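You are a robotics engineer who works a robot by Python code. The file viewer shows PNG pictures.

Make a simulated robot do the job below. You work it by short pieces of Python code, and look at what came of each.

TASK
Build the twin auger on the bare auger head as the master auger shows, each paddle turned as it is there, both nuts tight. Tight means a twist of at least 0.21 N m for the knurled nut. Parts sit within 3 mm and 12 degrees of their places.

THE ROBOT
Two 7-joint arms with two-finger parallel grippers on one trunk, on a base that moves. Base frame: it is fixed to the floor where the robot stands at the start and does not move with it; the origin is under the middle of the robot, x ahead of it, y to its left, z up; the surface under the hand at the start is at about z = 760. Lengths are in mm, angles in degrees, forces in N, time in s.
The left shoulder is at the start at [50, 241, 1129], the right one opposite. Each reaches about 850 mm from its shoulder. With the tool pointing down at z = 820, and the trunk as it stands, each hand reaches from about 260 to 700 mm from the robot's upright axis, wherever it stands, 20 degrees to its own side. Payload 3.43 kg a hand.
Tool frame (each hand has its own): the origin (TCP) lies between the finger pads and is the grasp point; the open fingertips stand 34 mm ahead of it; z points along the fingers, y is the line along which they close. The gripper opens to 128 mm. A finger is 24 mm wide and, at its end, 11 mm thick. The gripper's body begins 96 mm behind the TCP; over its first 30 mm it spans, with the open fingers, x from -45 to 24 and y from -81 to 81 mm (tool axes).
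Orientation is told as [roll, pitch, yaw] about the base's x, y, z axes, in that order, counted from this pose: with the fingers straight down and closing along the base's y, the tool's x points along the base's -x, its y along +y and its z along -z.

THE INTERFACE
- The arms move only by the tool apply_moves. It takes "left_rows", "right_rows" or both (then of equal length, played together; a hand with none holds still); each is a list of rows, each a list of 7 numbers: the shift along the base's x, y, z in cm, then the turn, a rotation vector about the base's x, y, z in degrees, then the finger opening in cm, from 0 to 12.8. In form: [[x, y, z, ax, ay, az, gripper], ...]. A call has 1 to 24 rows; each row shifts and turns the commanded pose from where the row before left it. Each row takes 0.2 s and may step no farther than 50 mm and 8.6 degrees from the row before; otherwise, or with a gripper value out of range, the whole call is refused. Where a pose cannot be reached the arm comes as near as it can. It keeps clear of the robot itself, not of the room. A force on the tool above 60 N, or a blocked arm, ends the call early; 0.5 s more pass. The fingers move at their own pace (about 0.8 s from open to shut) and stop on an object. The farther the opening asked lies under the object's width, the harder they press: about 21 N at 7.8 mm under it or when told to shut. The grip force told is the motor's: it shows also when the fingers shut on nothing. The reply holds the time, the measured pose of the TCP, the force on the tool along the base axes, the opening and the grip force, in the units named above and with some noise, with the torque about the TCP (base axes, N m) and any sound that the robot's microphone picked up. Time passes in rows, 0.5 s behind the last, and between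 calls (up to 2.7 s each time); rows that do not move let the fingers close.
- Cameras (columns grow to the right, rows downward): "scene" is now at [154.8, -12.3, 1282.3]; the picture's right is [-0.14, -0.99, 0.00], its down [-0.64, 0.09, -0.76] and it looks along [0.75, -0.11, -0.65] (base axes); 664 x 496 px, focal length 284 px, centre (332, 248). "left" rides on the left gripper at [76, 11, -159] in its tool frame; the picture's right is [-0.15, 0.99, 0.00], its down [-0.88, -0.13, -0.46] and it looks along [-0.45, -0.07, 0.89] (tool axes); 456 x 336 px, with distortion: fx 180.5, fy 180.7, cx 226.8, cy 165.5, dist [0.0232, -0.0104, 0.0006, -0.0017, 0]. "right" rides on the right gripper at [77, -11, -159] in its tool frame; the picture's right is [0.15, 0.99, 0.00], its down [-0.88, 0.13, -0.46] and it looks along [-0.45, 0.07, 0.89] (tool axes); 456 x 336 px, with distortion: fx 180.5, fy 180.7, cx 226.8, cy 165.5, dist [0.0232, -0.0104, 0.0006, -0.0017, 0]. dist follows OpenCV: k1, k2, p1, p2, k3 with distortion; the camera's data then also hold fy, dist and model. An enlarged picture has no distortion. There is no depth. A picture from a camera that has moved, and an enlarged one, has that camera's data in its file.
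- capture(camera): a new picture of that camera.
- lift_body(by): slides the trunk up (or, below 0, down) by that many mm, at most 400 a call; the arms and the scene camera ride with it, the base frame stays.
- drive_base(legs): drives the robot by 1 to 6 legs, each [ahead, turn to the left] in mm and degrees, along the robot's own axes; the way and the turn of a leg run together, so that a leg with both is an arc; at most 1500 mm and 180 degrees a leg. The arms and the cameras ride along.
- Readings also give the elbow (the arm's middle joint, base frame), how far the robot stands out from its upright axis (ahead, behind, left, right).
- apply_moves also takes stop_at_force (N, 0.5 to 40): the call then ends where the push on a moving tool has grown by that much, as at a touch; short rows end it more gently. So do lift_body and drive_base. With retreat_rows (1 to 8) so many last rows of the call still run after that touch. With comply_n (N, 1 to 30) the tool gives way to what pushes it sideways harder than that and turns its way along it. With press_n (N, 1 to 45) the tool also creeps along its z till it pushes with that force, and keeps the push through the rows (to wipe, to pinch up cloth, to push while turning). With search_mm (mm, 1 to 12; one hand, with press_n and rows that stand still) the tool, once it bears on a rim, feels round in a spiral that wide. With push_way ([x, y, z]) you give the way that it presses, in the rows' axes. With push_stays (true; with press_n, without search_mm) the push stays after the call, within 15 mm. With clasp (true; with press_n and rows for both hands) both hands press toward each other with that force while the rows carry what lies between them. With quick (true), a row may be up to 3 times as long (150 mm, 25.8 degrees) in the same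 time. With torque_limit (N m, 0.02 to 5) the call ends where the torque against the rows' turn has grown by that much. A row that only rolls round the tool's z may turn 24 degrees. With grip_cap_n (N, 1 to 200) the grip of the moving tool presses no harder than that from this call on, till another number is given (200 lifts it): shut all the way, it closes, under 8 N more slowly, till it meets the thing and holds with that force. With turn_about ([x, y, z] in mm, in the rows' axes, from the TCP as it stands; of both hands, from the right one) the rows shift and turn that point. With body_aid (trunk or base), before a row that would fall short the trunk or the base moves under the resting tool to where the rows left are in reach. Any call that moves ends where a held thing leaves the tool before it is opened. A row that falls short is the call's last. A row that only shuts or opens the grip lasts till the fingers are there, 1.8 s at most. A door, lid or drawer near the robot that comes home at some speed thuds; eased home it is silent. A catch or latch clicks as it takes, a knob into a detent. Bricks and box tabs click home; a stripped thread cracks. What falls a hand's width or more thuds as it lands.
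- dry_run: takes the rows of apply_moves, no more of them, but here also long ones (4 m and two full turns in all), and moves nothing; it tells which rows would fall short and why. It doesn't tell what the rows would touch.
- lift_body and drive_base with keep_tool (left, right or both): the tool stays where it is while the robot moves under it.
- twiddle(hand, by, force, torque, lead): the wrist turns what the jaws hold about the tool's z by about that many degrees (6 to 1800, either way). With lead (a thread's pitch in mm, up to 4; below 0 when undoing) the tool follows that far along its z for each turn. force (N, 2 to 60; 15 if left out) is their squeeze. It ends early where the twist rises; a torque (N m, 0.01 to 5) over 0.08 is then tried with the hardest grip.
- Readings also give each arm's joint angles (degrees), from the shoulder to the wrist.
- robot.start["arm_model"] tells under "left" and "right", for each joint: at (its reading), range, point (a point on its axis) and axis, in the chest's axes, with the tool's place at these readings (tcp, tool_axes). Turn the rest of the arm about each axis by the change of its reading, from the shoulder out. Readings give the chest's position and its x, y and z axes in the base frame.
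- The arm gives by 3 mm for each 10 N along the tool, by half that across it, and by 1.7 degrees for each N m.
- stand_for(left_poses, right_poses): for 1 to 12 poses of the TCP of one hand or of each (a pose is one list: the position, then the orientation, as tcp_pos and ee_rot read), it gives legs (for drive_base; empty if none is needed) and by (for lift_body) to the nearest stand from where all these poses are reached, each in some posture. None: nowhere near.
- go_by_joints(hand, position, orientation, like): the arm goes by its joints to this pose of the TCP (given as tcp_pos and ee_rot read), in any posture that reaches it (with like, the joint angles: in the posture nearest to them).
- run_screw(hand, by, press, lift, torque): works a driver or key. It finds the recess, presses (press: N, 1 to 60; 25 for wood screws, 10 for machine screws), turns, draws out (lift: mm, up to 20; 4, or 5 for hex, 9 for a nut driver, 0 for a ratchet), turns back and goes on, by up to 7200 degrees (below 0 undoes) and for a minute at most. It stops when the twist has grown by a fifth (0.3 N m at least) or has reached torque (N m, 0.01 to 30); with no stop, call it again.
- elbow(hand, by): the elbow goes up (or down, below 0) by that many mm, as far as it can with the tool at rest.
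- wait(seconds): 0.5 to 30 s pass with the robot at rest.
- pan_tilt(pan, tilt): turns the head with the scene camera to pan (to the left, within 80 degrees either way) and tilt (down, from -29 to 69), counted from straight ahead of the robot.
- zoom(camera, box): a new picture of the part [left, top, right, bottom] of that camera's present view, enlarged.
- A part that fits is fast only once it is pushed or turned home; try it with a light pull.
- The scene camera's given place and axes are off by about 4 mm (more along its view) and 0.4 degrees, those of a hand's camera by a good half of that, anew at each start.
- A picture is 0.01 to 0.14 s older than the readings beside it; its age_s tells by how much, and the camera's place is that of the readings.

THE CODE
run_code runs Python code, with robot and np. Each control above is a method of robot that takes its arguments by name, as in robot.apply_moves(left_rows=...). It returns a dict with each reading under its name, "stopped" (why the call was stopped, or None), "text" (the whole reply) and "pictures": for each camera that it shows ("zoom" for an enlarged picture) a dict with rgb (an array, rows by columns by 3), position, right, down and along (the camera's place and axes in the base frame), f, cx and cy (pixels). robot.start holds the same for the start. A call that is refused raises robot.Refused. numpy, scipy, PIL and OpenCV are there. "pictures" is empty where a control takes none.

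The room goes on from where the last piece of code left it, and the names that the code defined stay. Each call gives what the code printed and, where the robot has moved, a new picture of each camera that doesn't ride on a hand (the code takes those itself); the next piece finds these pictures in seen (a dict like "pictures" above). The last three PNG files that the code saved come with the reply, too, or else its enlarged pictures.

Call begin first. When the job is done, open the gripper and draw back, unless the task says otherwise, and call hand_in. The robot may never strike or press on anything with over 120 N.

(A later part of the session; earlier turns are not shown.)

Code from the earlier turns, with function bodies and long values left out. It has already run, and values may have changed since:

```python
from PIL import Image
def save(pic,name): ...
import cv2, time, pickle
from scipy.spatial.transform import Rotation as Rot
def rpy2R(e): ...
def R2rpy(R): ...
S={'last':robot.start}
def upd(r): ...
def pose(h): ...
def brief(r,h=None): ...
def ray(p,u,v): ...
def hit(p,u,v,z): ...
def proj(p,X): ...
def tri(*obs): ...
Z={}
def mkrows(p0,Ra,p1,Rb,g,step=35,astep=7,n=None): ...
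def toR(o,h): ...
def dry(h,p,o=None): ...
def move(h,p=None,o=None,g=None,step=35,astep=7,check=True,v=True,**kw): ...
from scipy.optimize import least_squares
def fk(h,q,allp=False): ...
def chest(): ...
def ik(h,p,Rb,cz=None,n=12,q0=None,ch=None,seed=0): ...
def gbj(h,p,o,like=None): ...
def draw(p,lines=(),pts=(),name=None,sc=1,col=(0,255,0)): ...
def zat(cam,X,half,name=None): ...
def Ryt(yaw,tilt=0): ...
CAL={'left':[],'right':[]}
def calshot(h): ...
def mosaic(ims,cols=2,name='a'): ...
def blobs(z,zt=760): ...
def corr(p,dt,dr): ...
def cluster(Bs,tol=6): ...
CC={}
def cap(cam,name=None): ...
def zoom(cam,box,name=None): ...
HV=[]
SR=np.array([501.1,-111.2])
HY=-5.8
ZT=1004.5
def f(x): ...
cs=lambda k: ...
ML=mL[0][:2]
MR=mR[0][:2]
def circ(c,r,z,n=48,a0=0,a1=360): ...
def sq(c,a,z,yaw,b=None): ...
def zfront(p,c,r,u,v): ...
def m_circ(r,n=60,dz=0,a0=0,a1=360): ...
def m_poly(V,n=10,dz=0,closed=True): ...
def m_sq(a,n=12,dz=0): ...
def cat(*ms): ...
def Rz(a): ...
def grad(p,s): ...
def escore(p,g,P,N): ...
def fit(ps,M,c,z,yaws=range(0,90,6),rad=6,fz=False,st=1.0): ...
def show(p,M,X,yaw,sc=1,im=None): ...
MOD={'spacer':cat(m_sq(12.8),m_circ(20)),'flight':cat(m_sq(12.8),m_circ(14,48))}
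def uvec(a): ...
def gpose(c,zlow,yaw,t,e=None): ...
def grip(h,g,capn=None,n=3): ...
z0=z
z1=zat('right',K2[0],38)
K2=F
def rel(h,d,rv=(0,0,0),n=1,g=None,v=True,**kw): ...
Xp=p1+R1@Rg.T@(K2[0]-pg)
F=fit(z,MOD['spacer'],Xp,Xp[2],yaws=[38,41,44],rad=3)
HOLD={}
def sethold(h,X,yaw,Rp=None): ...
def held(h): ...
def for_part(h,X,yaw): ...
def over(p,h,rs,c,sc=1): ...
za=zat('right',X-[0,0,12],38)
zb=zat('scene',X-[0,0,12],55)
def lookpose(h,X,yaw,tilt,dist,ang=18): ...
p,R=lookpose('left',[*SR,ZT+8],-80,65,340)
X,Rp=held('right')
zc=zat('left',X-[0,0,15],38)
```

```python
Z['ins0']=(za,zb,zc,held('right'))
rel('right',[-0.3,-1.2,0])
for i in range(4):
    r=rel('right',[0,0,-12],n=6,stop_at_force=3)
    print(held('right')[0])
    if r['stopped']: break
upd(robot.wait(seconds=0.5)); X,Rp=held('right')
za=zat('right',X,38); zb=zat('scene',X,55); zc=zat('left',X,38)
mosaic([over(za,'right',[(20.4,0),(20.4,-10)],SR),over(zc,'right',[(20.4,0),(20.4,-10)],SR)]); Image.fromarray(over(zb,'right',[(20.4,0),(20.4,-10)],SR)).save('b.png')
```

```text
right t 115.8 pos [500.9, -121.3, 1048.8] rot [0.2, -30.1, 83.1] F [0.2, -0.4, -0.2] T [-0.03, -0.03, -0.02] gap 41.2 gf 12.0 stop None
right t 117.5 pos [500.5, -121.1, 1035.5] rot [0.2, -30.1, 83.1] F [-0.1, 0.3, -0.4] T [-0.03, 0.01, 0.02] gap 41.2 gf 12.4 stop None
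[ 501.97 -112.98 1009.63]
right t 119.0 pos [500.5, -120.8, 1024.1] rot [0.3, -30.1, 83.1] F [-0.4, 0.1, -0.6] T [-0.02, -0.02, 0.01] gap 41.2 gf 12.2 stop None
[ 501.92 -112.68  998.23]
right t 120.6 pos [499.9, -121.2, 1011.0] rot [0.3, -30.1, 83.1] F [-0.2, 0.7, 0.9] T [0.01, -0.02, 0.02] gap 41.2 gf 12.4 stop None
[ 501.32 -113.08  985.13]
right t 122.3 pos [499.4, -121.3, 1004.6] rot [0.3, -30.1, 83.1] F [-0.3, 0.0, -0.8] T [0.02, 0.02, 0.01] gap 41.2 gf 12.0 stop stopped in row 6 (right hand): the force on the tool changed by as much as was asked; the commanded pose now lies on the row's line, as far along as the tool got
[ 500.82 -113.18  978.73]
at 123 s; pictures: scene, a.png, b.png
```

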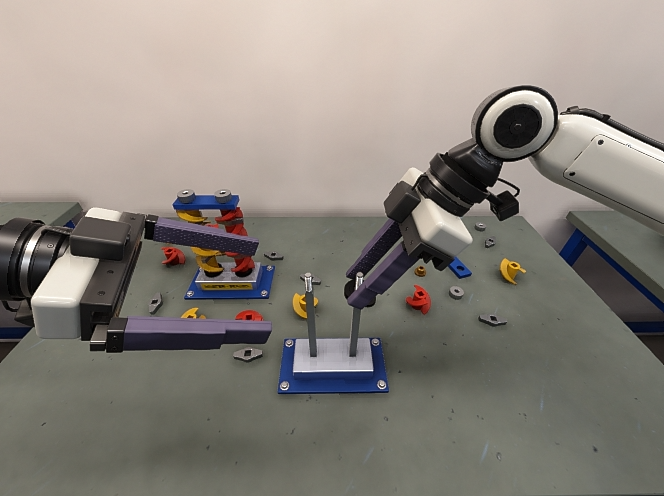

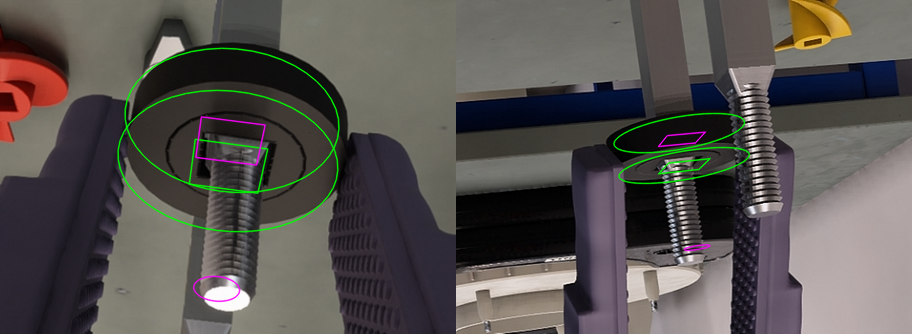

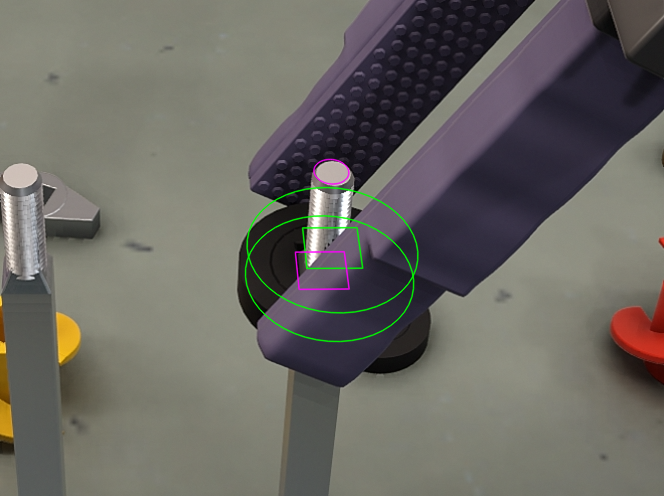

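```python
Z['ins1']=(za,zb,zc,held('right'))
rel('right',[-1.0,0,0])
for i in range(5):
    r=rel('right',[0,0,-30],n=8,stop_at_force=5)
    print(held('right')[0])
    if r['stopped']: break
upd(robot.wait(seconds=0.5)); X,Rp=held('right')
za=zat('right',X,45); zb=zat('scene',X+[0,0,60],100,'b')
Image.fromarray(over(za,'right',[(20.4,0),(20.4,-10)],SR)).save('a.png')
```

```text
right t 123.1 pos [499.5, -121.3, 1004.7] rot [0.3, -30.1, 83.2] F [-0.2, -0.3, -0.4] T [0.02, -0.01, -0.01] gap 41.2 gf 12.8 stop None
right t 125.1 pos [498.8, -120.7, 973.8] rot [0.2, -30.1, 83.2] F [-0.1, 0.7, 0.0] T [0.01, 0.04, -0.02] gap 41.2 gf 12.7 stop None
[ 500.25 -112.58  947.93]
right t 127.1 pos [499.5, -120.5, 943.6] rot [0.3, -30.1, 83.2] F [0.4, -0.8, -0.1] T [-0.04, -0.01, 0.02] gap 41.2 gf 13.0 stop None
[ 500.91 -112.38  917.73]
right t 129.1 pos [499.4, -121.4, 913.0] rot [0.2, -30.1, 83.2] F [-0.4, 0.6, -1.0] T [-0.01, -0.01, 0.02] gap 41.2 gf 12.4 stop None
[ 500.85 -113.28  887.13]
right t 131.1 pos [498.9, -121.4, 882.4] rot [0.3, -30.1, 83.2] F [0.0, 1.2, -0.5] T [0.06, -0.01, -0.03] gap 41.2 gf 12.5 stop None
[ 500.31 -113.28  856.53]
right t 133.2 pos [498.2, -122.0, 852.1] rot [0.3, -30.1, 83.2] F [0.2, 0.3, -0.5] T [-0.01, 0.0, -0.04] gap 41.2 gf 12.3 stop None
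[ 499.61 -113.88  826.23]
at 134 s; pictures: scene, b.png, a.png
```

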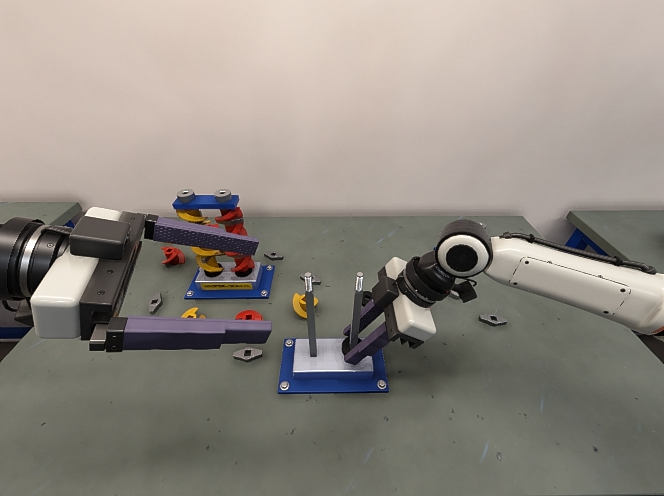

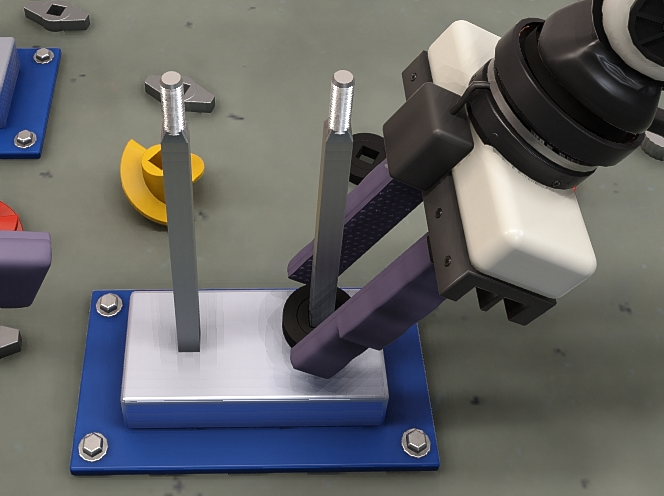

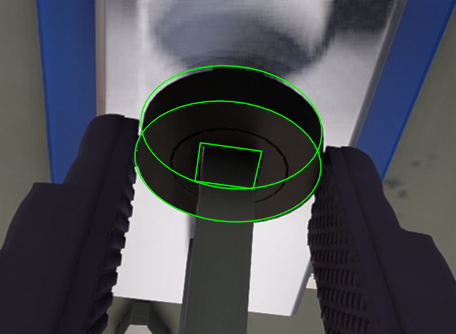

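```python
r=rel('right',[0,0,-22],n=12,stop_at_force=4); print(held('right')[0])
if r['stopped']:
    grip('right',5.6,n=4)
    rel('right',-40*uvec(84)+[0,0,25],n=4)
    rel('right',-40*uvec(84)+[0,0,80],n=4)
zb=zat('scene',[*SR,850],80,'b')
```

```text
right t 136.5 pos [498.7, -120.6, 836.9] rot [0.2, -30.1, 83.2] F [-0.8, -0.3, 0.7] T [0.0, -0.02, 0.01] gap 41.2 gf 12.2 stop stopped in row 12 (right hand): the force on the tool changed by as much as was asked; the commanded pose now lies on the row's line, as far along as the tool got
[ 500.15 -112.48  811.03]
right t 137.9 pos [498.7, -120.6, 836.9] rot [0.3, -30.1, 83.2] F [0.8, 0.3, -0.3] T [-0.01, -0.01, 0.04] gap 56.2 gf 0.0 stop None
right t 139.1 pos [494.2, -161.4, 860.2] rot [0.0, -30.1, 83.3] F [0.0, -0.4, 1.6] T [0.02, 0.01, -0.02] gap 56.2 gf 0.0 stop None
right t 140.4 pos [490.9, -200.4, 941.7] rot [0.1, -30.1, 83.2] F [-0.2, 0.0, 0.7] T [0.01, 0.0, 0.02] gap 56.2 gf 0.0 stop None
at 140 s; pictures: scene, b.png
```

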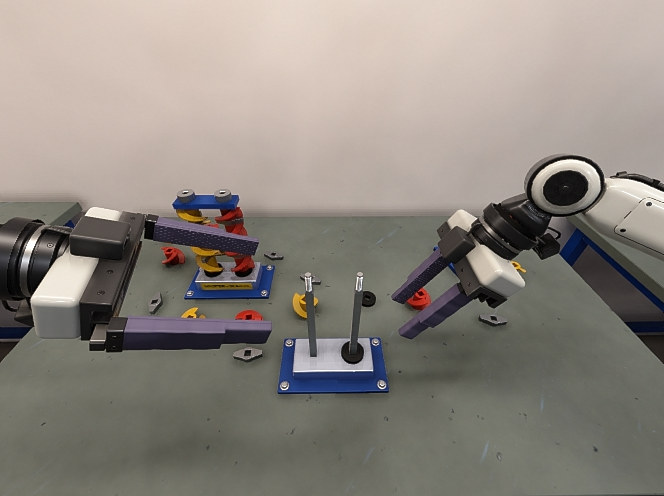

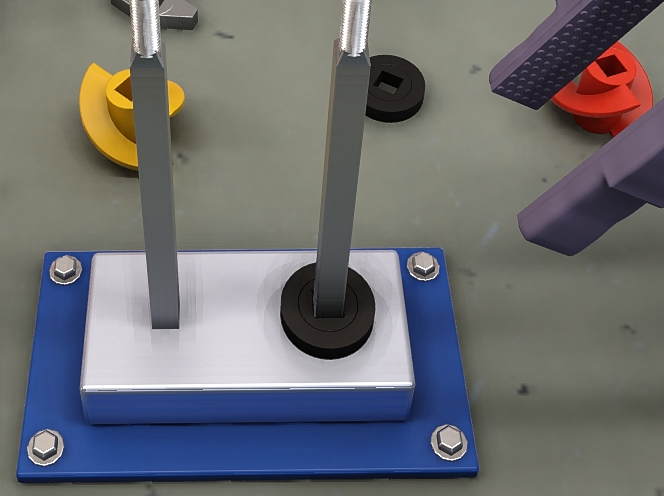

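```python
ZT=1007.5; SR=np.array([500.0,-112.0]); SL=np.array([507.2,-40.5])
TV=[]
def raw(p,cam):
    dt,dr=CC[cam]; Rr=Rot.from_rotvec(dr,degrees=True).as_matrix()
    C=np.stack([p['right'],p['down'],p['along']],1)@Rr.T
    q=dict(p); q['position']=p['position']-C@dt; q['right'],q['down'],q['along']=C.T; return q
def tipshot(cam):
    upd(robot.wait(seconds=0.5))
    TV.append((cam,[raw(zat(cam,np.r_[c,ZT],38 if cam!='scene' else 55),cam) for c in (SL,SR)]))
mid=np.r_[(SL+SR)/2,ZT]
tipshot('left')
p,R=lookpose('left',mid,-115,45,300); move('left',p,R,v=False); tipshot('left')
p,R=lookpose('left',mid,-50,30,290); move('left',p,R,v=False); tipshot('left')
p,R=lookpose('left',mid,-6,0,270); move('left',p,R,v=False); tipshot('left')
move('left',[500,200,1090],Ryt(-30,0),v=False)
tipshot('scene')
move('right',[490,-260,1070],Ryt(84,30),v=False)
for yaw,t,d in [(105,65,320),(65,60,320),(40,30,290),(-6,0,270)]:
    p,R=lookpose('right',mid,yaw,t,d); print(p); move('right',p,R,v=False); tipshot('right')
move('right',[500,-300,1090],Ryt(20,0),v=False)
def crop(p,X,hw=38,sc=2):
    u,v=np.round(proj(p,X)[0]).astype(int)
    q=dict(p); im=cv2.copyMakeBorder(p['rgb'],hw*4,hw*4,hw*4,hw*4,cv2.BORDER_CONSTANT)[v-hw+hw*4:v+hw+hw*4,u-hw+hw*4:u+hw+hw*4]
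    q['rgb']=cv2.resize(im,None,fx=sc,fy=sc,interpolation=cv2.INTER_CUBIC); q['f']=p['f']*sc; q['cx']=(p['cx']-(u-hw))*sc; q['cy']=(p['cy']-(v-hw))*sc
    if 'fy' in q: q['fy']=p['fy']*sc
    return q
CR=[]
for cam,ps in TV:
    for p,c in zip(ps,(SL,SR)): CR.append((cam,crop(p,np.r_[c,ZT],40,2),c))
mosaic([draw(corr(q,*CC[cam]),[circ(c,4,ZT)]) for cam,q,c in CR],cols=6)
```

```text
[ 529.57 -215.67 1048.18]
[ 435.6  -196.05 1060.35]
[ 442.76 -112.94 1101.85]
[ 497.36  -64.53 1105.29]
at 163 s; pictures: scene, a.png
```

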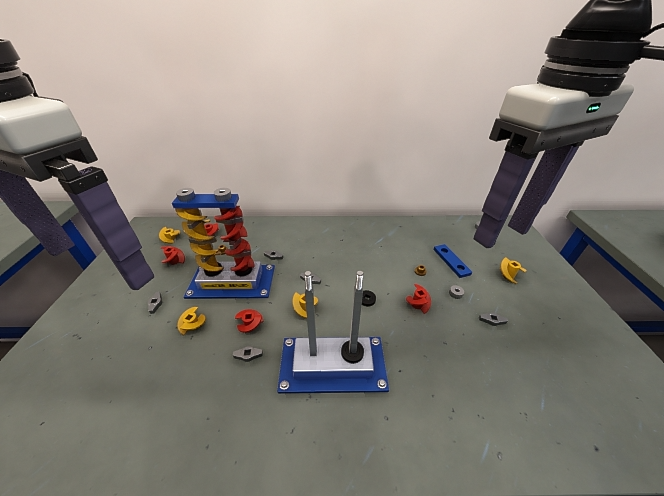

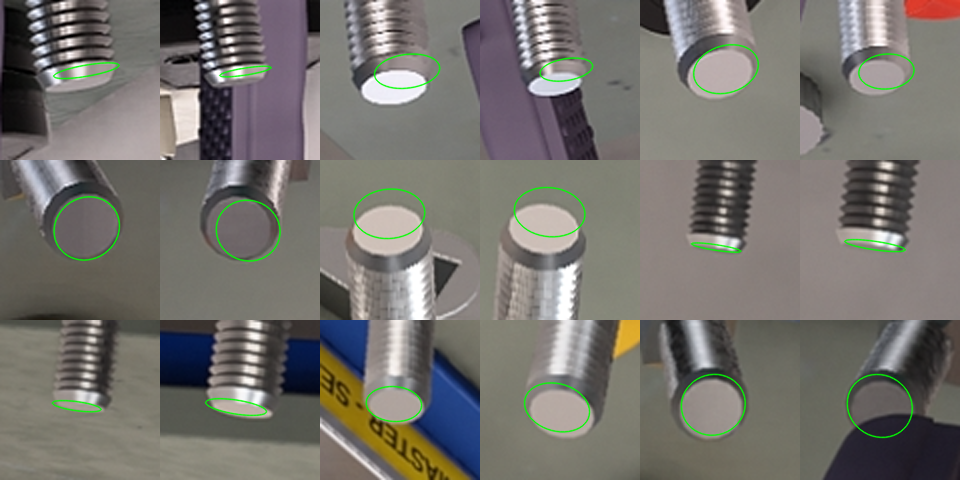

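```python
pk=[(77,82),(75,80),(74,87),(75,84),(81,74),(77,77),(87,68),(82,68),(70,69),(66,68),(77,87),(72,86),(81,86),(82,88),(77,84),(81,91),(73,88),None]
OB=[]  # (cam,imgid,rawpic,landmark,uv,sigma_mm)
for i,((cam,q,c),uv) in enumerate(zip(CR,pk)):
    if uv: OB.append((cam,'tv%d'%(i//2),q,'TL' if i%2==0 else 'TR',uv,.3))
V=[raw(v,'right') for v in HV]
for v,l,uv in [(0,'TR',(94.5,153)),(1,'TR',(147,58)),(2,'TR',(247,29)),(3,'TR',(247,165)),(0,'TL',(344,185)),(1,'TL',(294,253.5)),(2,'TL',(212.5,270)),(0,'Y3',(290.5,273)),(1,'Y3',(100,247.5)),(1,'P2',(353,262)),(2,'P2',(161.5,280)),(2,'R2',(37,291.5))]:
    OB.append(('right','hv%d'%min(v,2),V[v],l,uv,.4))
OB.append(('left','r20',Z['r2_0'],'R2',(202.5,196),.4))
for k,l,uv in [('sh','TL',(239,55)),('sh','TR',(419,53)),('sh','P2',(31,329)),('sh','R2',(35,206)),('sh','K2',(616,343)),('hi_head','K2',(609,352)),('hi_head','TL',(241.5,37)),('hi_head','TR',(414,33)),('hi_head','Y3',(214,173)),('hi_head','P2',(21,358)),('hi_head','R2',(17.5,240)),('lo_h1','TL',(141,121)),('lo_h1','TR',(552,134)),('hi_master','ML',(189,47)),('hi_master','MR',(320,45)),('lo_m1','ML',(219,54)),('lo_m1','MR',(452,58)),('sm','ML',(150,39)),('sm','MR',(298,39))]:
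    OB.append(('scene',{'sm':'sh','hi_master':'hi_head','lo_m1':'lo_h1'}.get(k,k),Z[k],l,uv,.5))
for nm,zz in [('z0',z0),('z1',z1)]: OB.append(('right',nm,raw(zz,'right'),'K2',tuple(proj(zz,K2[0])[0]),.4))
LM={'TL':np.r_[SL,ZT],'TR':np.r_[SR,ZT],'Y3':[638,-30,801],'P2':[540,86,772],'R2':[614,90,786],'K2':K2[0],'ML':np.r_[ML,1013],'MR':np.r_[MR,1013]}
for h in ['left','right']:
    ims=[z for z,_ in CAL[h]]; cl=cluster([blobs(corr(z,*CC[h]),760) for z in ims],3.5)
    for j,c in enumerate(cl):
        LM[f'b{h}{j}']=np.mean([o[3] for o in c],0)
        for i,u,v,_ in c: OB.append((h,f'c{h}{i}',ims[i],f'b{h}{j}',(u,v),.3))
ids=sorted({o[1] for o in OB}); lms=list(LM); cams=['left','right','scene']
x0=np.r_[np.concatenate([np.r_[CC[c]] for c in cams]),np.zeros(6*len(ids)),np.concatenate([np.array(LM[l],float) for l in lms])]
oc=np.array([cams.index(o[0]) for o in OB]); oi=np.array([ids.index(o[1]) for o in OB]); ol=np.array([lms.index(o[3]) for o in OB])
OC=np.array([np.stack([o[2]['right'],o[2]['down'],o[2]['along']],1) for o in OB]); OP=np.array([o[2]['position'] for o in OB]); ON=np.array([[(o[4][0]-o[2]['cx'])/o[2]['f'],(o[4][1]-o[2]['cy'])/o[2]['f']] for o in OB]); OS=np.array([o[5] for o in OB])
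isb=np.array([l[0]=='b' for l in lms])
def f(x,ret=False):
    cc=x[:18].reshape(3,6); ii=x[18:18+6*len(ids)].reshape(-1,6); L=x[18+6*len(ids):].reshape(-1,3)
    d=cc[oc]+ii[oi]; Y=np.einsum('nji,nj->ni',OC,L[ol]-OP)-d[:,:3]; Y=Rot.from_rotvec(d[:,3:],degrees=True).inv().apply(Y)
    e=(Y[:,:2]/Y[:,2:]-ON)*Y[:,2:]
    if ret: return cc,ii,L,e
    res=(e/OS[:,None]).ravel(); res=np.sign(res)*np.sqrt(2*(np.sqrt(1+res**2)-1))
    return np.r_[res,(cc/np.array([[1.5,1.5,2.5,.2,.2,.2]]*2+[[3,3,5,.4,.4,.4]])).ravel(),(ii/[.5,.5,.5,.08,.08,.08]).ravel(),(L[isb,2]-760)/.3,(L[lms.index('K2'),2]-770)/.5,(L[0,2]-L[1,2])/.1]
o=least_squares(f,x0,max_nfev=30); cc,ii,L,e=f(o.x,True)
print(cc); print(ii.std(0),e.std()); print({l:L[i] for i,l in enumerate(lms) if l[0]!='b'}); print(np.linalg.norm(L[0]-L[1]),np.degrees(np.arctan2(*(L[0]-L[1])[[1,0]]))-90)
print({k:ii[i].round(2) for i,k in enumerate(ids) if np.abs(ii[i]/[.5,.5,.5,.08,.08,.08]).max()>1.7})
```

```text
[[-1.08  0.26 -0.07 -0.1   0.14  0.07]
 [ 0.22  1.9  -4.62  0.3   0.08  0.04]
 [-1.19  1.99 -2.85  0.18  0.42  0.02]]
[0.3  0.29 0.22 0.04 0.04 0.02] 0.17426030063995343
{'TL': array([ 506.92,  -40.34, 1008.24]), 'TR': array([ 499.82, -111.8 , 1008.26]), 'Y3': array([636.76, -30.66, 803.8 ]), 'P2': array([539.6 ,  88.4 , 770.97]), 'R2': array([613.92,  91.18, 786.61]), 'K2': array([ 495.2 , -241.67,  769.85]), 'ML': array([ 748.93,  185.64, 1014.81]), 'MR': array([ 740.95,  114.17, 1015.07])}
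71.81037895216599 -5.674447007579062
{}
at 163 s; pictures: none, as the robot has not moved
```

```python
for c_,v in zip(cams,cc): CC[c_]=(v[:3].copy(),v[3:].copy())
SL=L[0,:2].copy(); SR=L[1,:2].copy(); ZT=1008.2; HY=-5.7; ML=L[lms.index('ML'),:2].copy(); MR=L[lms.index('MR'),:2].copy()
def cylpts(c,r,z0,z1,dz=12,n=12):
    return np.vstack([circ(c,r,z,n+1)[:-1] for z in np.linspace(z0,z1,int((z1-z0)/dz)+2)]+[[[*c,z1]]])
def boxpts(c,a,b,z0,z1,yaw,d=15):
    g=np.array([[x,y,z] for x in np.linspace(-a/2,a/2,int(a/d)+2) for y in np.linspace(-b/2,b/2,int(b/d)+2) for z in (z0,z1)])
    return g@Rz(yaw).T+[c[0],c[1],0]
MM=(ML+MR)/2; HM=(SL+SR)/2
OBS={'master':np.vstack([cylpts(ML,29,800,984),cylpts(MR,29,800,984),cylpts(ML,17,998,1016),cylpts(MR,17,998,1016),boxpts(MM,36,122,986,1000,HY),boxpts(MM,72,150,770,801,HY),boxpts(MM,112,198,760,776,HY)]),
     'shaftL':cylpts(SL,8,800,1008,n=8),'shaftR':cylpts(SR,8,800,1008,n=8),'head':np.vstack([boxpts(HM,72,150,770,800,HY),boxpts(HM,112,198,760,776,HY)])}
def sdbox(P,lo,hi):
    c=(np.array(lo)+hi)/2; hh=(np.array(hi)-lo)/2; q=np.abs(P-c)-hh
    return np.linalg.norm(np.maximum(q,0),axis=1)+np.minimum(q.max(1),0)
def sdcap(P,a,b,r):
    ab=b-a; t=np.clip((P-a)@ab/(ab@ab),0,1); return np.linalg.norm(P-a-t[:,None]*ab,axis=1)-r
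def clear(h,p,R,g,elb=None,skip=()):
    out={}
    yc=11 if h=='left' else -11; w=g/2
    for k,P in OBS.items():
        if k in skip: continue
        Q=(P-p)@R; Qa=Q.copy(); Qa[:,1]=np.abs(Qa[:,1])
        d={'tip':sdbox(Qa,[-12,w,5],[12,w+12,34]),'finger':sdbox(Qa,[-15,w,-96],[15,w+23,8]),'rail':sdbox(Q,[-26,-82,-128],[26,82,-96]),'body':sdbox(Q,[-46,-68,-168],[26,68,-112]),
           'wrist':sdcap(Q,np.array([0,0,-190.]),np.array([0,0,-236.]),52),'cam':sdbox(Q,[40,yc-26,-196],[108,yc+26,-148])}
        if elb is not None: d['forearm']=sdcap(P,p-236*R[:,2],elb,58)
        n=min(d,key=lambda n:d[n].min()); out[k]=(round(float(d[n].min())),n)
    return out
def pathclear(h,p1,R1,g=None,skip=(),p0=None,Ra=None,q=None):
    if p0 is None: p0,Ra=pose(h)
    g=S['last'][h+'_finger_gap'] if g is None else g
    rv=Rot.from_matrix(R1@Ra.T).as_rotvec(); best={}
    n=int(max(np.linalg.norm(np.array(p1)-p0)/15,np.degrees(np.linalg.norm(rv))/5))+2
    q=S['last'][h+'_joint angles'] if q is None else q; elb=None
    for i,s in enumerate(np.linspace(0,1,n)):
        p=p0+s*(np.array(p1)-p0); R=Rot.from_rotvec(rv*s).as_matrix()@Ra
        if i%4==0 or i==n-1:
            so=ik(h,p,R,n=1,q0=np.array(q,float))
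            if so: q=so[0][1]; elb=so[0][2]-[0,0,30]
        for k,v in clear(h,p,R,g,elb,skip).items():
            if k not in best or v[0]<best[k][0]: best[k]=v
    return best
def smove(h,p,o=None,g=None,skip=(),mind=8,**kw):
    R=toR(o,h); gg=max(S['last'][h+'_finger_gap'],0 if g is None else g*10)
    b=pathclear(h,p,R,gg,skip); m=min(b.items(),key=lambda kv:kv[1][0])
    if m[1][0]<mind: raise RuntimeError('too close %s'%b)
    r=move(h,p,R,g=g,v=False,**kw); brief(r,h); print('   minclear',m,'q',r[h+'_joint angles']); return r
def settle(): return upd(robot.wait(seconds=0.5))
def locate(h,kind,c,z,yaws=range(0,90,6),rad=7,name='a',half=38):
    settle(); X=np.r_[c[:2],z]; zz=zat(h,X,half); F=fit(zz,MOD[kind],X,z,yaws=yaws,rad=rad); print('fit',F)
    if name: Image.fromarray(show(zz,MOD[kind],F[0],F[1])).save(name+'.png')
    return F,zz
smove('right',[640,-230,1000],Ryt(30))
smove('right',[650,-178,870],Ryt(30),g=7)
F,zk=locate('right','spacer',[653,-175],770); K1=F
```

```text
right t 165.0 pos [639.6, -229.8, 998.6] rot [-0.6, 0.1, 29.8] F [0.9, 0.0, 0.1] T [-0.01, -0.04, 0.02] gap 56.2 gf 0.0 stop None
   minclear ('shaftR', (111, 'finger')) q [103.3, 18.5, -94.9, 58.9, 100.7, -96.2, 4.5]
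right t 166.3 pos [650.2, -177.9, 869.1] rot [-0.2, -0.2, 29.8] F [0.2, 0.4, -0.2] T [0.01, 0.01, -0.03] gap 70.2 gf 0.0 stop None
   minclear ('shaftR', (79, 'rail')) q [91.0, 11.5, -98.3, 55.7, 95.3, -83.9, 7.9]
fit (array([ 653.19, -174.47,  770.  ]), np.float64(52.783229672125415), np.float64(0.631))
at 167 s; pictures: scene, a.png
```

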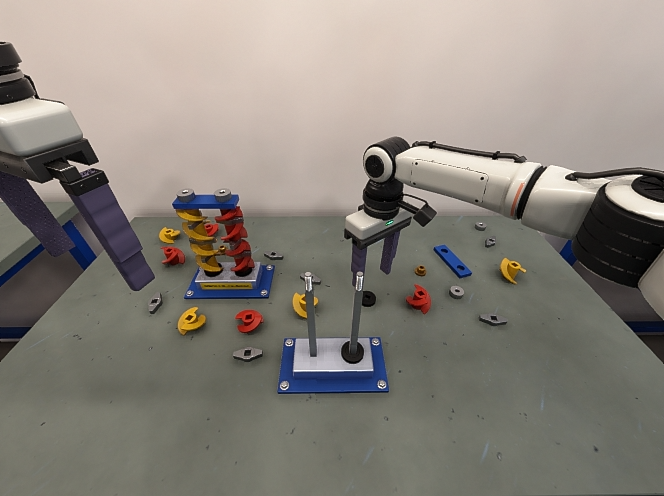

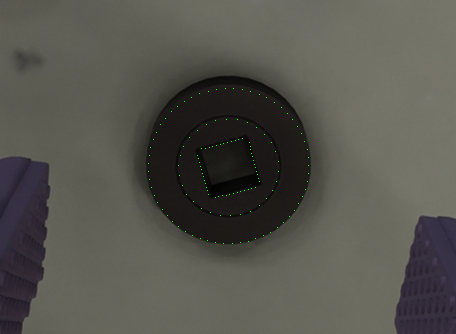

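```python
def pick(h,F,yaw,t,zlow,gopen,capn,e=None,above=35,lift=45,touch=False,skip=()):
    c=F[0]
    p,R=gpose(c,max(zlow+above,c[2]+12),yaw,t,e); smove(h,p,R,g=gopen,skip=skip)
    settle(); p,R=gpose(c,c[2]+4,yaw,t,e); move(h,p,R,step=12,v=False)
    settle(); p,R=gpose(c,zlow,yaw,t,e); r=move(h,p,R,step=3,stop_at_force=3)
    if r['stopped']:
        print('touched at zlow',pose(h)[0][2]-(p[2]-zlow))
        if not touch: return r
        rel(h,[0,0,0.8],v=False)
    return r
def close(h,F,capn,lift=40):
    r=grip(h,0,capn,n=6); sethold(h,F[0],F[1])
    Xt=HOLD[h][0].copy(); Xt[1]=0; HOLD[h]=(Xt,HOLD[h][1])
    r=rel(h,[0,0,lift],n=int(lift/7)+1); return r
def inhand(h,kind,name='a',rad=3,upd_=True,half=38):
    settle(); X,Rp=held(h); yaw=Rot.from_matrix(Rp).as_euler('xyz',degrees=True)[2]
    z=zat(h,X,half); F=fit(z,MOD[kind],X,X[2],yaws=[yaw-4,yaw,yaw+4],rad=rad)
    p,R=pose(h); print('inhand shift (base)',F[0]-X,'tool',R.T@(F[0]-X),'dyaw',F[1]-yaw,'score',F[2])
    if name: Image.fromarray(show(z,MOD[kind],F[0],F[1])).save(name+'.png')
    if upd_: sethold(h,F[0],F[1])
    return z
r=pick('right',K1,45,30,759,5.8,12,touch=True)
close('right',K1,12)
inhand('right','spacer');
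```

```text
right t 168.8 pos [645.6, -182.1, 830.6] rot [0.2, -29.9, 45.2] F [-0.5, 0.7, -0.1] T [-0.03, 0.02, 0.02] gap 63.1 gf 0.0 stop None
   minclear ('shaftR', (58, 'rail')) q [82.9, 35.6, -96.5, 86.3, 84.9, -49.1, 0.2]
right t 172.1 pos [646.5, -181.5, 793.3] rot [0.1, -30.0, 44.7] F [-0.8, -0.6, 2.4] T [-0.06, -0.03, 0.0] gap 58.2 gf 0.1 stop None
right t 174.5 pos [644.7, -181.9, 794.1] rot [-0.1, -30.3, 44.8] F [0.1, -0.4, 2.8] T [0.03, 0.01, 0.04] gap 40.5 gf 12.2 stop None
right t 176.1 pos [645.6, -181.5, 834.1] rot [0.0, -30.2, 44.9] F [-0.1, 0.4, -0.4] T [-0.02, 0.02, 0.01] gap 40.5 gf 12.4 stop None
inhand shift (base) [-0.69 -0.51  0.  ] tool [ 0.73  0.13 -0.43] dyaw 3.7398677885229503 score 0.938
at 177 s; pictures: scene, a.png
```

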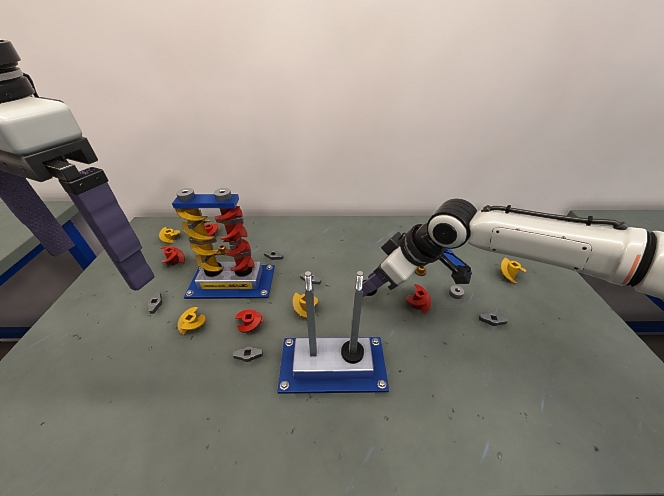

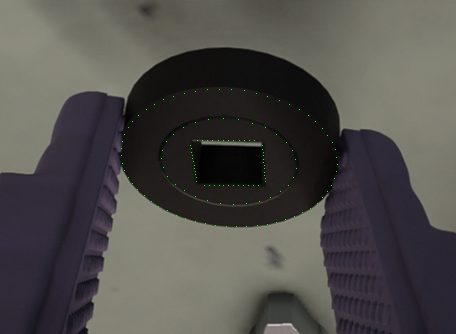

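```python
def hover(h,c,H,yaw,gap=7,skip=('shaftL','shaftR')):
    p,R=for_part(h,[*c,ZT+H+gap+18],yaw); smove(h,p,R,mind=8)
    settle(); p,R=for_part(h,[*c,ZT+H+gap],yaw); move(h,p,R,step=8,v=False)
    settle(); X,Rp=held(h); print('held',X,'err',X[:2]-c,Rot.from_matrix(Rp).as_euler('xyz',degrees=True))
def over(p,h,rs,c,sc=1):
    X,Rp=held(h); Ls=[]
    for r_,dz in rs: Ls.append((circ([0,0],r_,dz)@Rp.T+X,(0,255,0)))
    Ls.append((sq([0,0],13.2,0,0)@Rp.T+X,(0,255,0)))
    Ls+=[(circ(c,4,ZT),(255,0,255)),(sq(c,12,975,HY),(255,0,255))]
    return draw(p,Ls,sc=sc)
def look(h,rs,c,other=None,dz=10):
    X,_=held(h); ims=[over(zat(h,X-[0,0,dz],38),h,rs,c)]
    if other: ims.append(over(zat(other,X-[0,0,dz],38),h,rs,c))
    ims.append(cv2.resize(over(zat('scene',X-[0,0,dz],55),h,rs,c),(456,340),interpolation=cv2.INTER_AREA))
    mosaic(ims,cols=len(ims))
p,R=pose('right'); smove('right',p+[0,-10,235],R)
hover('right',SL,10,HY)
look('right',[(20.4,0),(20.4,-10)],SL)
```

```text
right t 178.5 pos [645.2, -190.9, 1068.8] rot [0.0, -30.1, 44.9] F [0.8, 0.5, 1.0] T [0.0, 0.01, 0.0] gap 40.5 gf 12.2 stop None
   minclear ('shaftR', (62, 'rail')) q [104.5, 35.2, -85.7, 82.9, 101.2, -73.7, -1.5]
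right t 180.8 pos [496.0, -38.8, 1067.6] rot [-0.3, -29.8, -17.3] F [0.0, 0.0, 0.7] T [0.02, 0.0, 0.03] gap 40.5 gf 12.4 stop None
   minclear ('shaftL', (25, 'tip')) q [121.7, 4.0, -92.6, 101.4, 92.7, -93.0, 107.1]
held [ 507.56  -40.62 1025.79] err [ 0.64 -0.28] [ 0.36  0.44 -5.68]
at 183 s; pictures: scene, a.png
```

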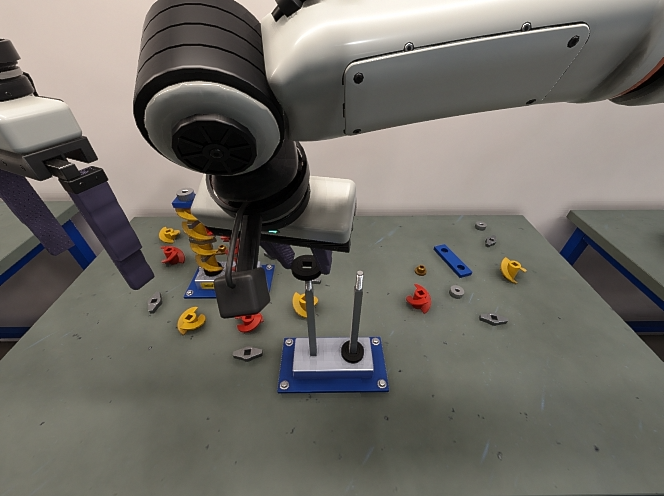

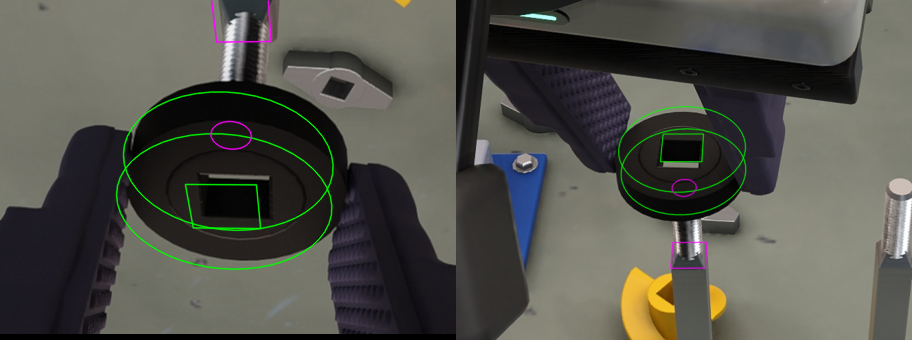

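```python
for z_,(p,R) in CAL['right']:
    C=np.stack([z_['right'],z_['down'],z_['along']],1); print(R.T@(z_['position']-p),Rot.from_matrix(R.T@C).as_euler('xyz',degrees=True))
for i in range(3):
    settle(); p,R=pose('right'); r=robot.capture(camera='right'); z_=r['pictures']['right']; C=np.stack([z_['right'],z_['down'],z_['along']],1)
    print(p,R.T@(z_['position']-p),Rot.from_matrix(R.T@C).as_euler('xyz',degrees=True),list(r.keys()))
c,C=chest(); pp,RR=fk('right',S['last']['right_joint angles']); print(c+C@pp,R2rpy(C@RR),S['last']['right_ee_rot'])
inhand('right','spacer',upd_=False,rad=4);
```

```text
[  76.36  -11.54 -157.47] [-27.14   0.08  81.69]
[  75.41  -11.91 -158.87] [-27.09   0.06  81.71]
[  77.1   -11.41 -159.7 ] [-27.1   -0.    81.45]
[  77.46  -11.2  -157.44] [-27.42   0.14  81.57]
[  76.75  -11.82 -158.71] [-27.08  -0.08  81.65]
[  76.69  -11.07 -159.83] [-27.05   0.1   81.43]
[  75.8   -11.99 -158.5 ] [-27.17   0.18  81.42]
[  77.59  -10.97 -159.3 ] [-26.99   0.01  81.49]
[  77.65  -10.97 -158.25] [-27.13  -0.06  81.57]
[ 497.9  -37.8 1050.1] [  78.33   -9.2  -159.51] [-27.15  -0.07  81.65] ['stopped', 'text', 'taken', 'pictures']
[ 497.9  -37.8 1050.1] [  78.33   -9.2  -159.51] [-27.14  -0.06  81.64] ['stopped', 'text', 'taken', 'pictures']
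[ 497.9  -37.8 1050. ] [  78.37   -9.23 -159.64] [-27.14  -0.06  81.64] ['stopped', 'text', 'taken', 'pictures']
[ 497.8   -37.04 1050.44] [  0.21 -29.76 -17.61] [0.3, -29.7, -17.6]
inhand shift (base) [-2.79  2.93  0.  ] tool [ 3.08  1.96 -1.75] dyaw -0.9458674995335317 score 0.956
at 185 s; pictures: scene, a.png
```

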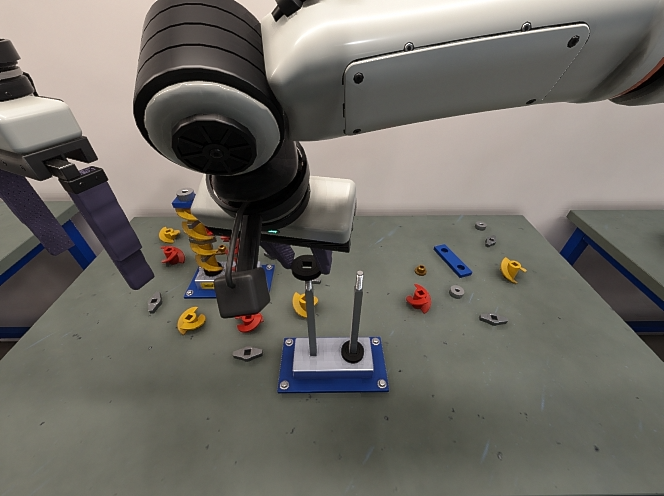

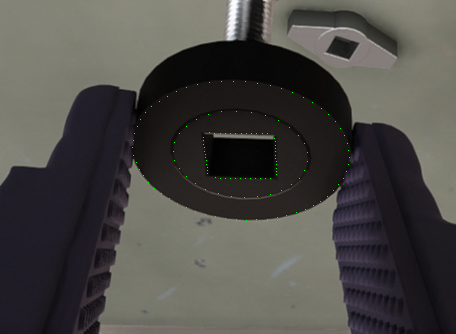

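```python
MNT={}; FKB={}
for h in ['left','right']:
    ts=[];Cs=[]
    for z_,(p,R) in CAL[h]:
        C=np.stack([z_['right'],z_['down'],z_['along']],1); ts.append(R.T@(z_['position']-p)); Cs.append(R.T@C)
    MNT[h]=(np.mean(ts,0),Rot.from_matrix(Cs).mean().as_matrix()); print(h,MNT[h][0],np.std(ts,0))
MNT['right']=((MNT['right'][0]+[77,-11,-159])/2,MNT['right'][1]); MNT['left']=((MNT['left'][0]+[76,11,-159])/2,MNT['left'][1])
FLOG=[]
def upd(r):
    if 'left_tcp_pos' in r: S['last']=r; S['fused']={}
    return r
S['fused']={}
def pose(h):
    if h in S['fused']: return S['fused'][h]
    r=S['last']; p=np.array(r[h+'_tcp_pos'],float); R=rpy2R(r[h+'_ee_rot'])
    z_=robot.capture(camera=h)['pictures'][h]; C=np.stack([z_['right'],z_['down'],z_['along']],1)
    R2=C@MNT[h][1].T; c,Cc=chest(); pf,Rf=fk(h,r[h+'_joint angles']); pf=c+Cc@pf; Rf=Cc@Rf
    Rm=Rot.from_matrix([R,R2,Rf]).mean(weights=[1,2,1]).as_matrix(); p2=z_['position']-Rm@MNT[h][0]
    FLOG.append((h,p,p2,pf))
    S['fused'][h]=(0.35*p+0.4*p2+0.25*pf,Rm); return S['fused'][h]
def repose(z,cam):
    if cam=='scene': return z
    p,R=pose(cam); q=dict(z); q['position']=p+R@MNT[cam][0]; q['right'],q['down'],q['along']=(R@MNT[cam][1]).T; return q
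def cap(cam,name=None):
    p=corr(repose(robot.capture(camera=cam)['pictures'][cam],cam),*CC[cam])
    if name: save(p,name+'.png')
    return p
def zoom(cam,box,name=None):
    z=corr(repose(robot.zoom(camera=cam,box=[float(b) for b in box])['pictures']['zoom'],cam),*CC[cam])
    if name: save(z,name+'.png')
    return z
inhand('right','spacer',rad=4,name=None); print(HOLD['right'][0]); print(FLOG[-1])
X,Rp=held('right'); print(X,X[:2]-SL)
p,R=for_part('right',[*SL,ZT+10+6],HY); move('right',p,R); settle(); X,Rp=held('right'); print(X,X[:2]-SL)
look('right',[(20.4,0),(20.4,-10)],SL)
```

```text
left [  76.36   10.58 -160.06] [1.32 1.17 0.89]
right [  76.76  -11.43 -158.67] [0.75 0.38 0.82]
inhand shift (base) [-1.8   0.85  0.  ] tool [ 1.71  0.27 -0.98] dyaw -0.9991068410534467 score 0.941
[ 4.89  0.39 25.08]
('right', array([ 497.9,  -37.8, 1050. ]), array([ 496.86,  -35.58, 1050.03]), array([ 497.8 ,  -37.04, 1050.44]))
[ 505.42  -38.73 1025.92] [-1.5   1.61]
right t 186.1 pos [499.2, -38.2, 1047.4] rot [0.3, -29.8, -16.7] F [0.3, -0.6, -0.3] T [0.02, 0.0, 0.01] gap 40.5 gf 12.6 stop None
[ 507.06  -40.27 1023.94] [0.14 0.07]
at 187 s; pictures: scene, a.png
```

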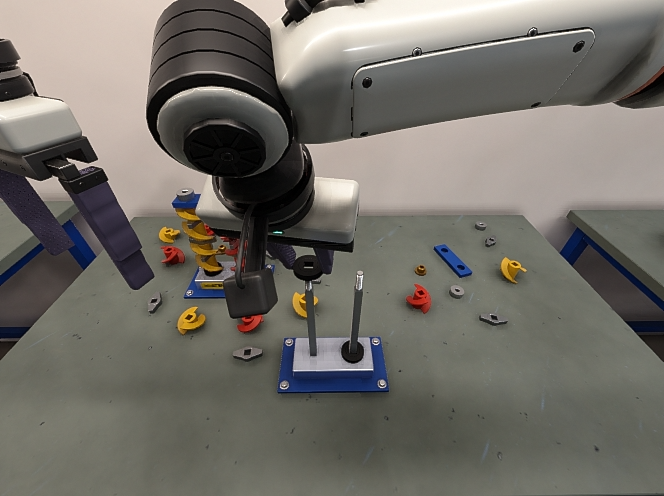

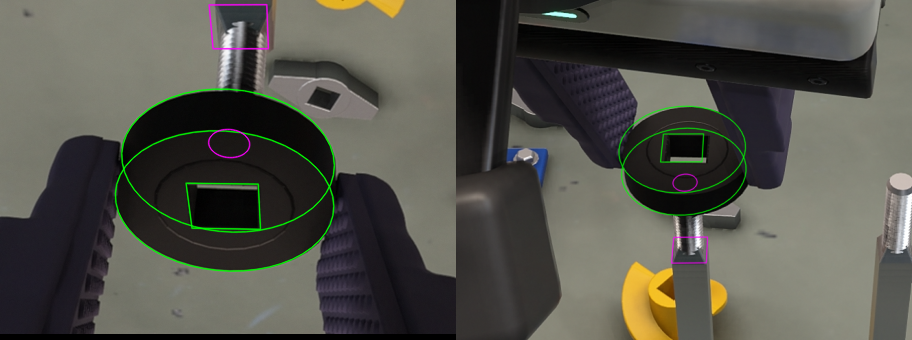

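```python
def descend(h,zseat,H,fstop=4,maxstops=4):
    """lower the held part until its top is at about zseat"""
    stops=0
    for i in range(16):
        X,_=held(h); zb=X[2]-H
        rest=X[2]-zseat
        if rest<-3: break
        if zb>968: d,n=min(24,zb-962),10
        elif rest>14: d=min(45,rest-8); n=int(d/4)+1
        else: d,n=rest+4,8
        r=rel(h,[0,0,-d],n=n,stop_at_force=fstop,v=False); X,_=held(h)
        print('  top %.1f bottom %.1f'%(X[2],X[2]-H),X[:2],'F',r[h+'_contact_force'],'STOP' if r['stopped'] else '')
        if r['stopped']:
            if X[2]-zseat<3: return True
            stops+=1; r=upd(robot.wait(seconds=0.5)); print('    rest F',r[h+'_contact_force'],r[h+'_wrist_torque'])
            if stops>=maxstops or (stops>1 and abs(X[2]-lastz)<1.5): return False
            lastz=X[2]
    return abs(held(h)[0][2]-zseat)<5
rel('right',[0.2,0.6,0],v=False)
ok=descend('right',810.5,10); print(ok)
look('right',[(20.4,0),(20.4,-10)],SL,dz=0)
```

```text
top 1018.6 bottom 1008.6 [507.36 -39.31] F [-0.2, 0.0, 0.7] STOP
    rest F [-1.2, 0.1, -0.6] [-0.03, 0.0, -0.01]
  top 1018.6 bottom 1008.6 [507.32 -39.23] F [-1.2, -0.2, 0.4] STOP
    rest F [0.9, 0.4, -1.3] [0.02, 0.03, -0.02]
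False
at 190 s; pictures: scene, a.png
```

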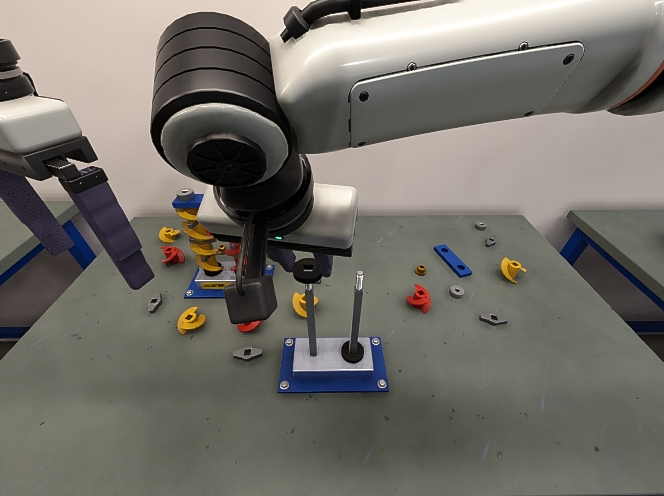

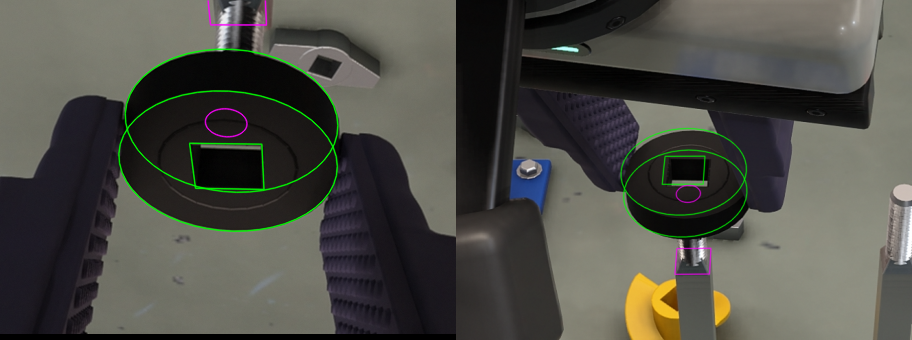

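```python
p,R=lookpose('left',[*SL,ZT],-96,65,330); print(p); smove('left',p,R)
settle(); X,Rp=held('right'); print(X)
zc=zat('left',X-[0,0,12],38)
q=crop(zc,X-[0,0,14],110,3)
Image.fromarray(over(q,'right',[(20.4,0),(20.4,-10)],SL)).save('a.png')
```

```text
[ 511.8  111.3 1050.1]
left t 193.3 pos [512.1, 112.9, 1050.0] rot [0.3, -64.9, -96.4] F [0.3, -0.7, 0.0] T [0.0, 0.0, -0.02] gap 128.2 gf 0.1 stop None
   minclear ('master', (124, 'finger')) q [97.8, 74.3, -96.4, 105.2, 153.5, -62.6, -75.5]
[ 507.18  -40.17 1018.27]
at 194 s; pictures: scene, a.png
```

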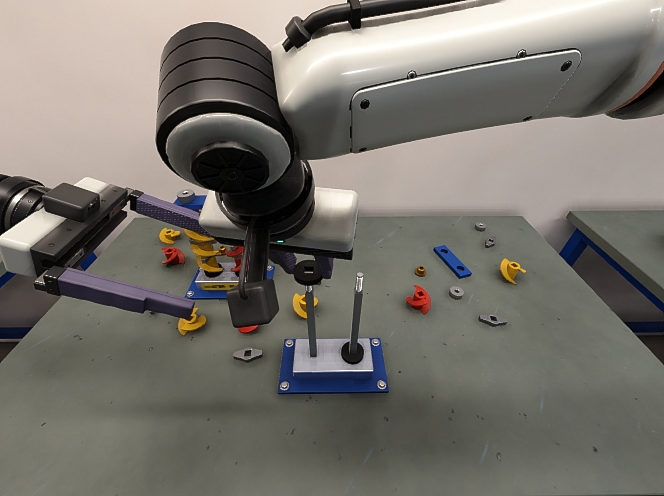

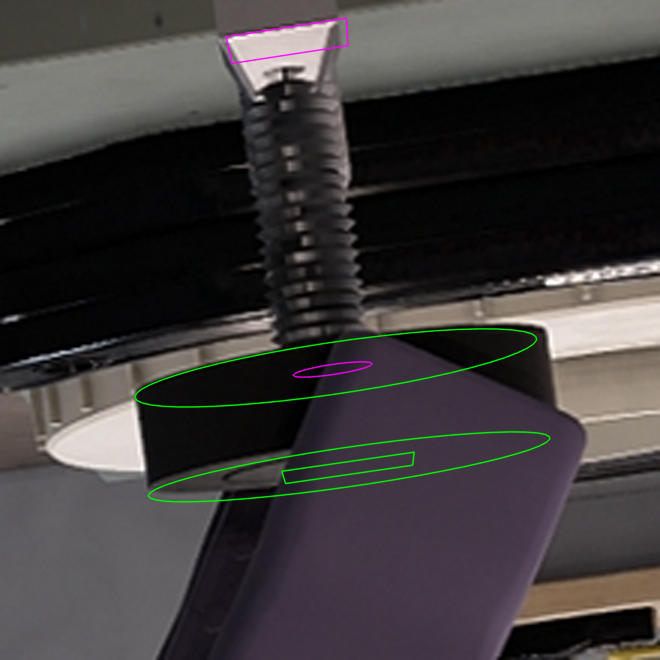

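```python
rel('right',[0,0,1.5],v=False); rel('right',[-1.8,0,0],v=False)
ok=descend('right',810.5,10); print(ok)
look('right',[(20.4,0),(20.4,-10)],SL,dz=0,other='left')
```

```text
top 994.4 bottom 984.4 [505.84 -39.88] F [-0.4, 0.3, 0.1] 
  top 974.2 bottom 964.2 [505.84 -39.4 ] F [0.3, 0.1, 0.1] 
  top 927.5 bottom 917.5 [505.46 -39.37] F [0.2, -0.1, 0.7] 
  top 882.4 bottom 872.4 [505.06 -39.54] F [0.0, 0.6, 0.6] 
  top 837.2 bottom 827.2 [505.45 -38.91] F [-0.1, -0.3, -0.5] 
  top 818.0 bottom 808.0 [505.24 -39.19] F [-0.7, -0.3, -0.5] 
  top 811.3 bottom 801.3 [505.35 -39.04] F [0.1, -0.1, -0.1] STOP
True
at 211 s; pictures: scene, a.png
```

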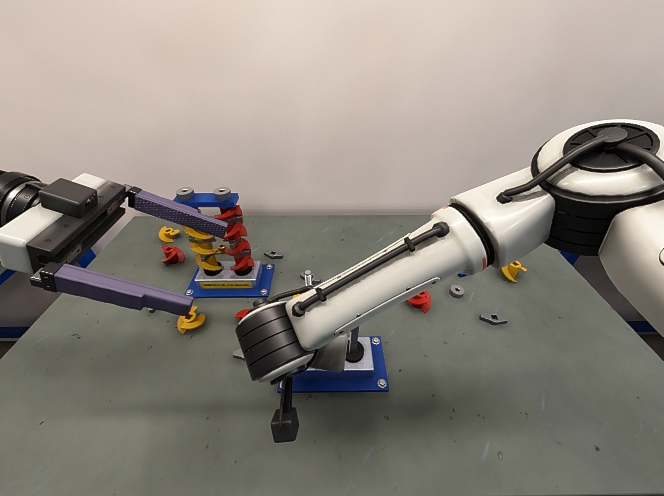

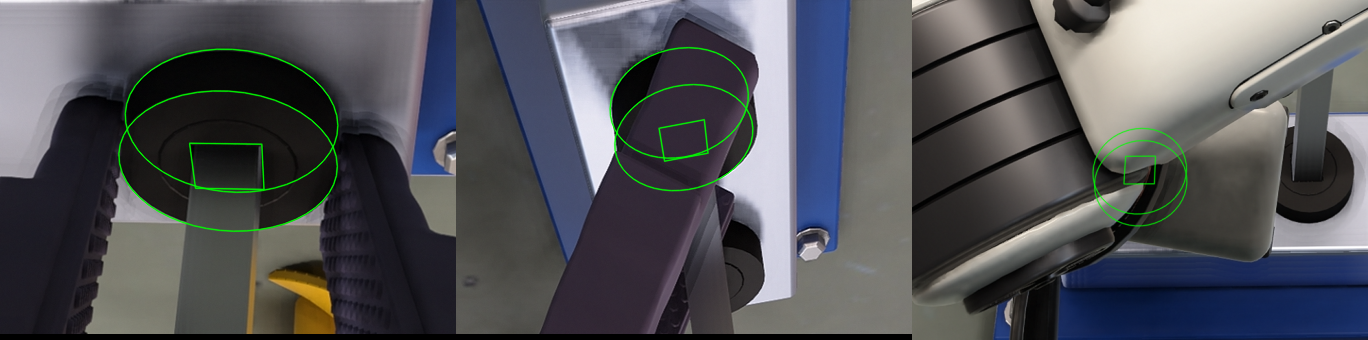

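```python
grip('right',5.4,n=4)
p,R=pose('right'); smove('right',p+[-12,3,40],R,mind=2,step=15)
p,R=pose('right'); smove('right',p+[0,0,200],R,mind=2)
smove('right',[620,-290,1060],Ryt(30))
r3=hit(cs('sh'),627,126,802); print(r3)
smove('right',[r3[0],r3[1],890],Ryt(30),g=7)
MOD['flight']=cat(m_sq(13.2),m_circ(14,48))
F,za=locate('right','flight',r3,802,name=None); R3=F
smove('right',[r3[0],r3[1],890],Ryt(100,20))
settle(); zb=zat('right',F[0],38)
F=fit([za,zb],MOD['flight'],F[0],802,yaws=[F[1]],rad=2,fz=True); print(F)
mosaic([show(za,MOD['flight'],F[0],F[1]),show(zb,MOD['flight'],F[0],F[1])])
```

```text
right t 212.8 pos [497.2, -37.2, 835.9] rot [0.2, -29.8, -16.7] F [0.2, 0.3, 0.1] T [-0.02, -0.02, 0.02] gap 54.0 gf 0.0 stop None
Traceback (most recent call last):
  File "code41", line 3, in <module>
    p,R=pose('right'); smove('right',p+[-12,3,40],R,mind=2,step=15)
                       ~~~~~^^^^^^^^^^^^^^^^^^^^^^^^^^^^^^^^^^^^^^^
  File "code33", line 45, in smove
    if m[1][0]<mind: raise RuntimeError('too close %s'%b)
                     ^^^^^^^^^^^^^^^^^^^^^^^^^^^^^^^^^^^^
RuntimeError: too close {'master': (163, 'tip'), 'shaftL': (19, 'tip'), 'shaftR': (14, 'finger'), 'head': (1, 'tip')}
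at 213 s; pictures: scene
```

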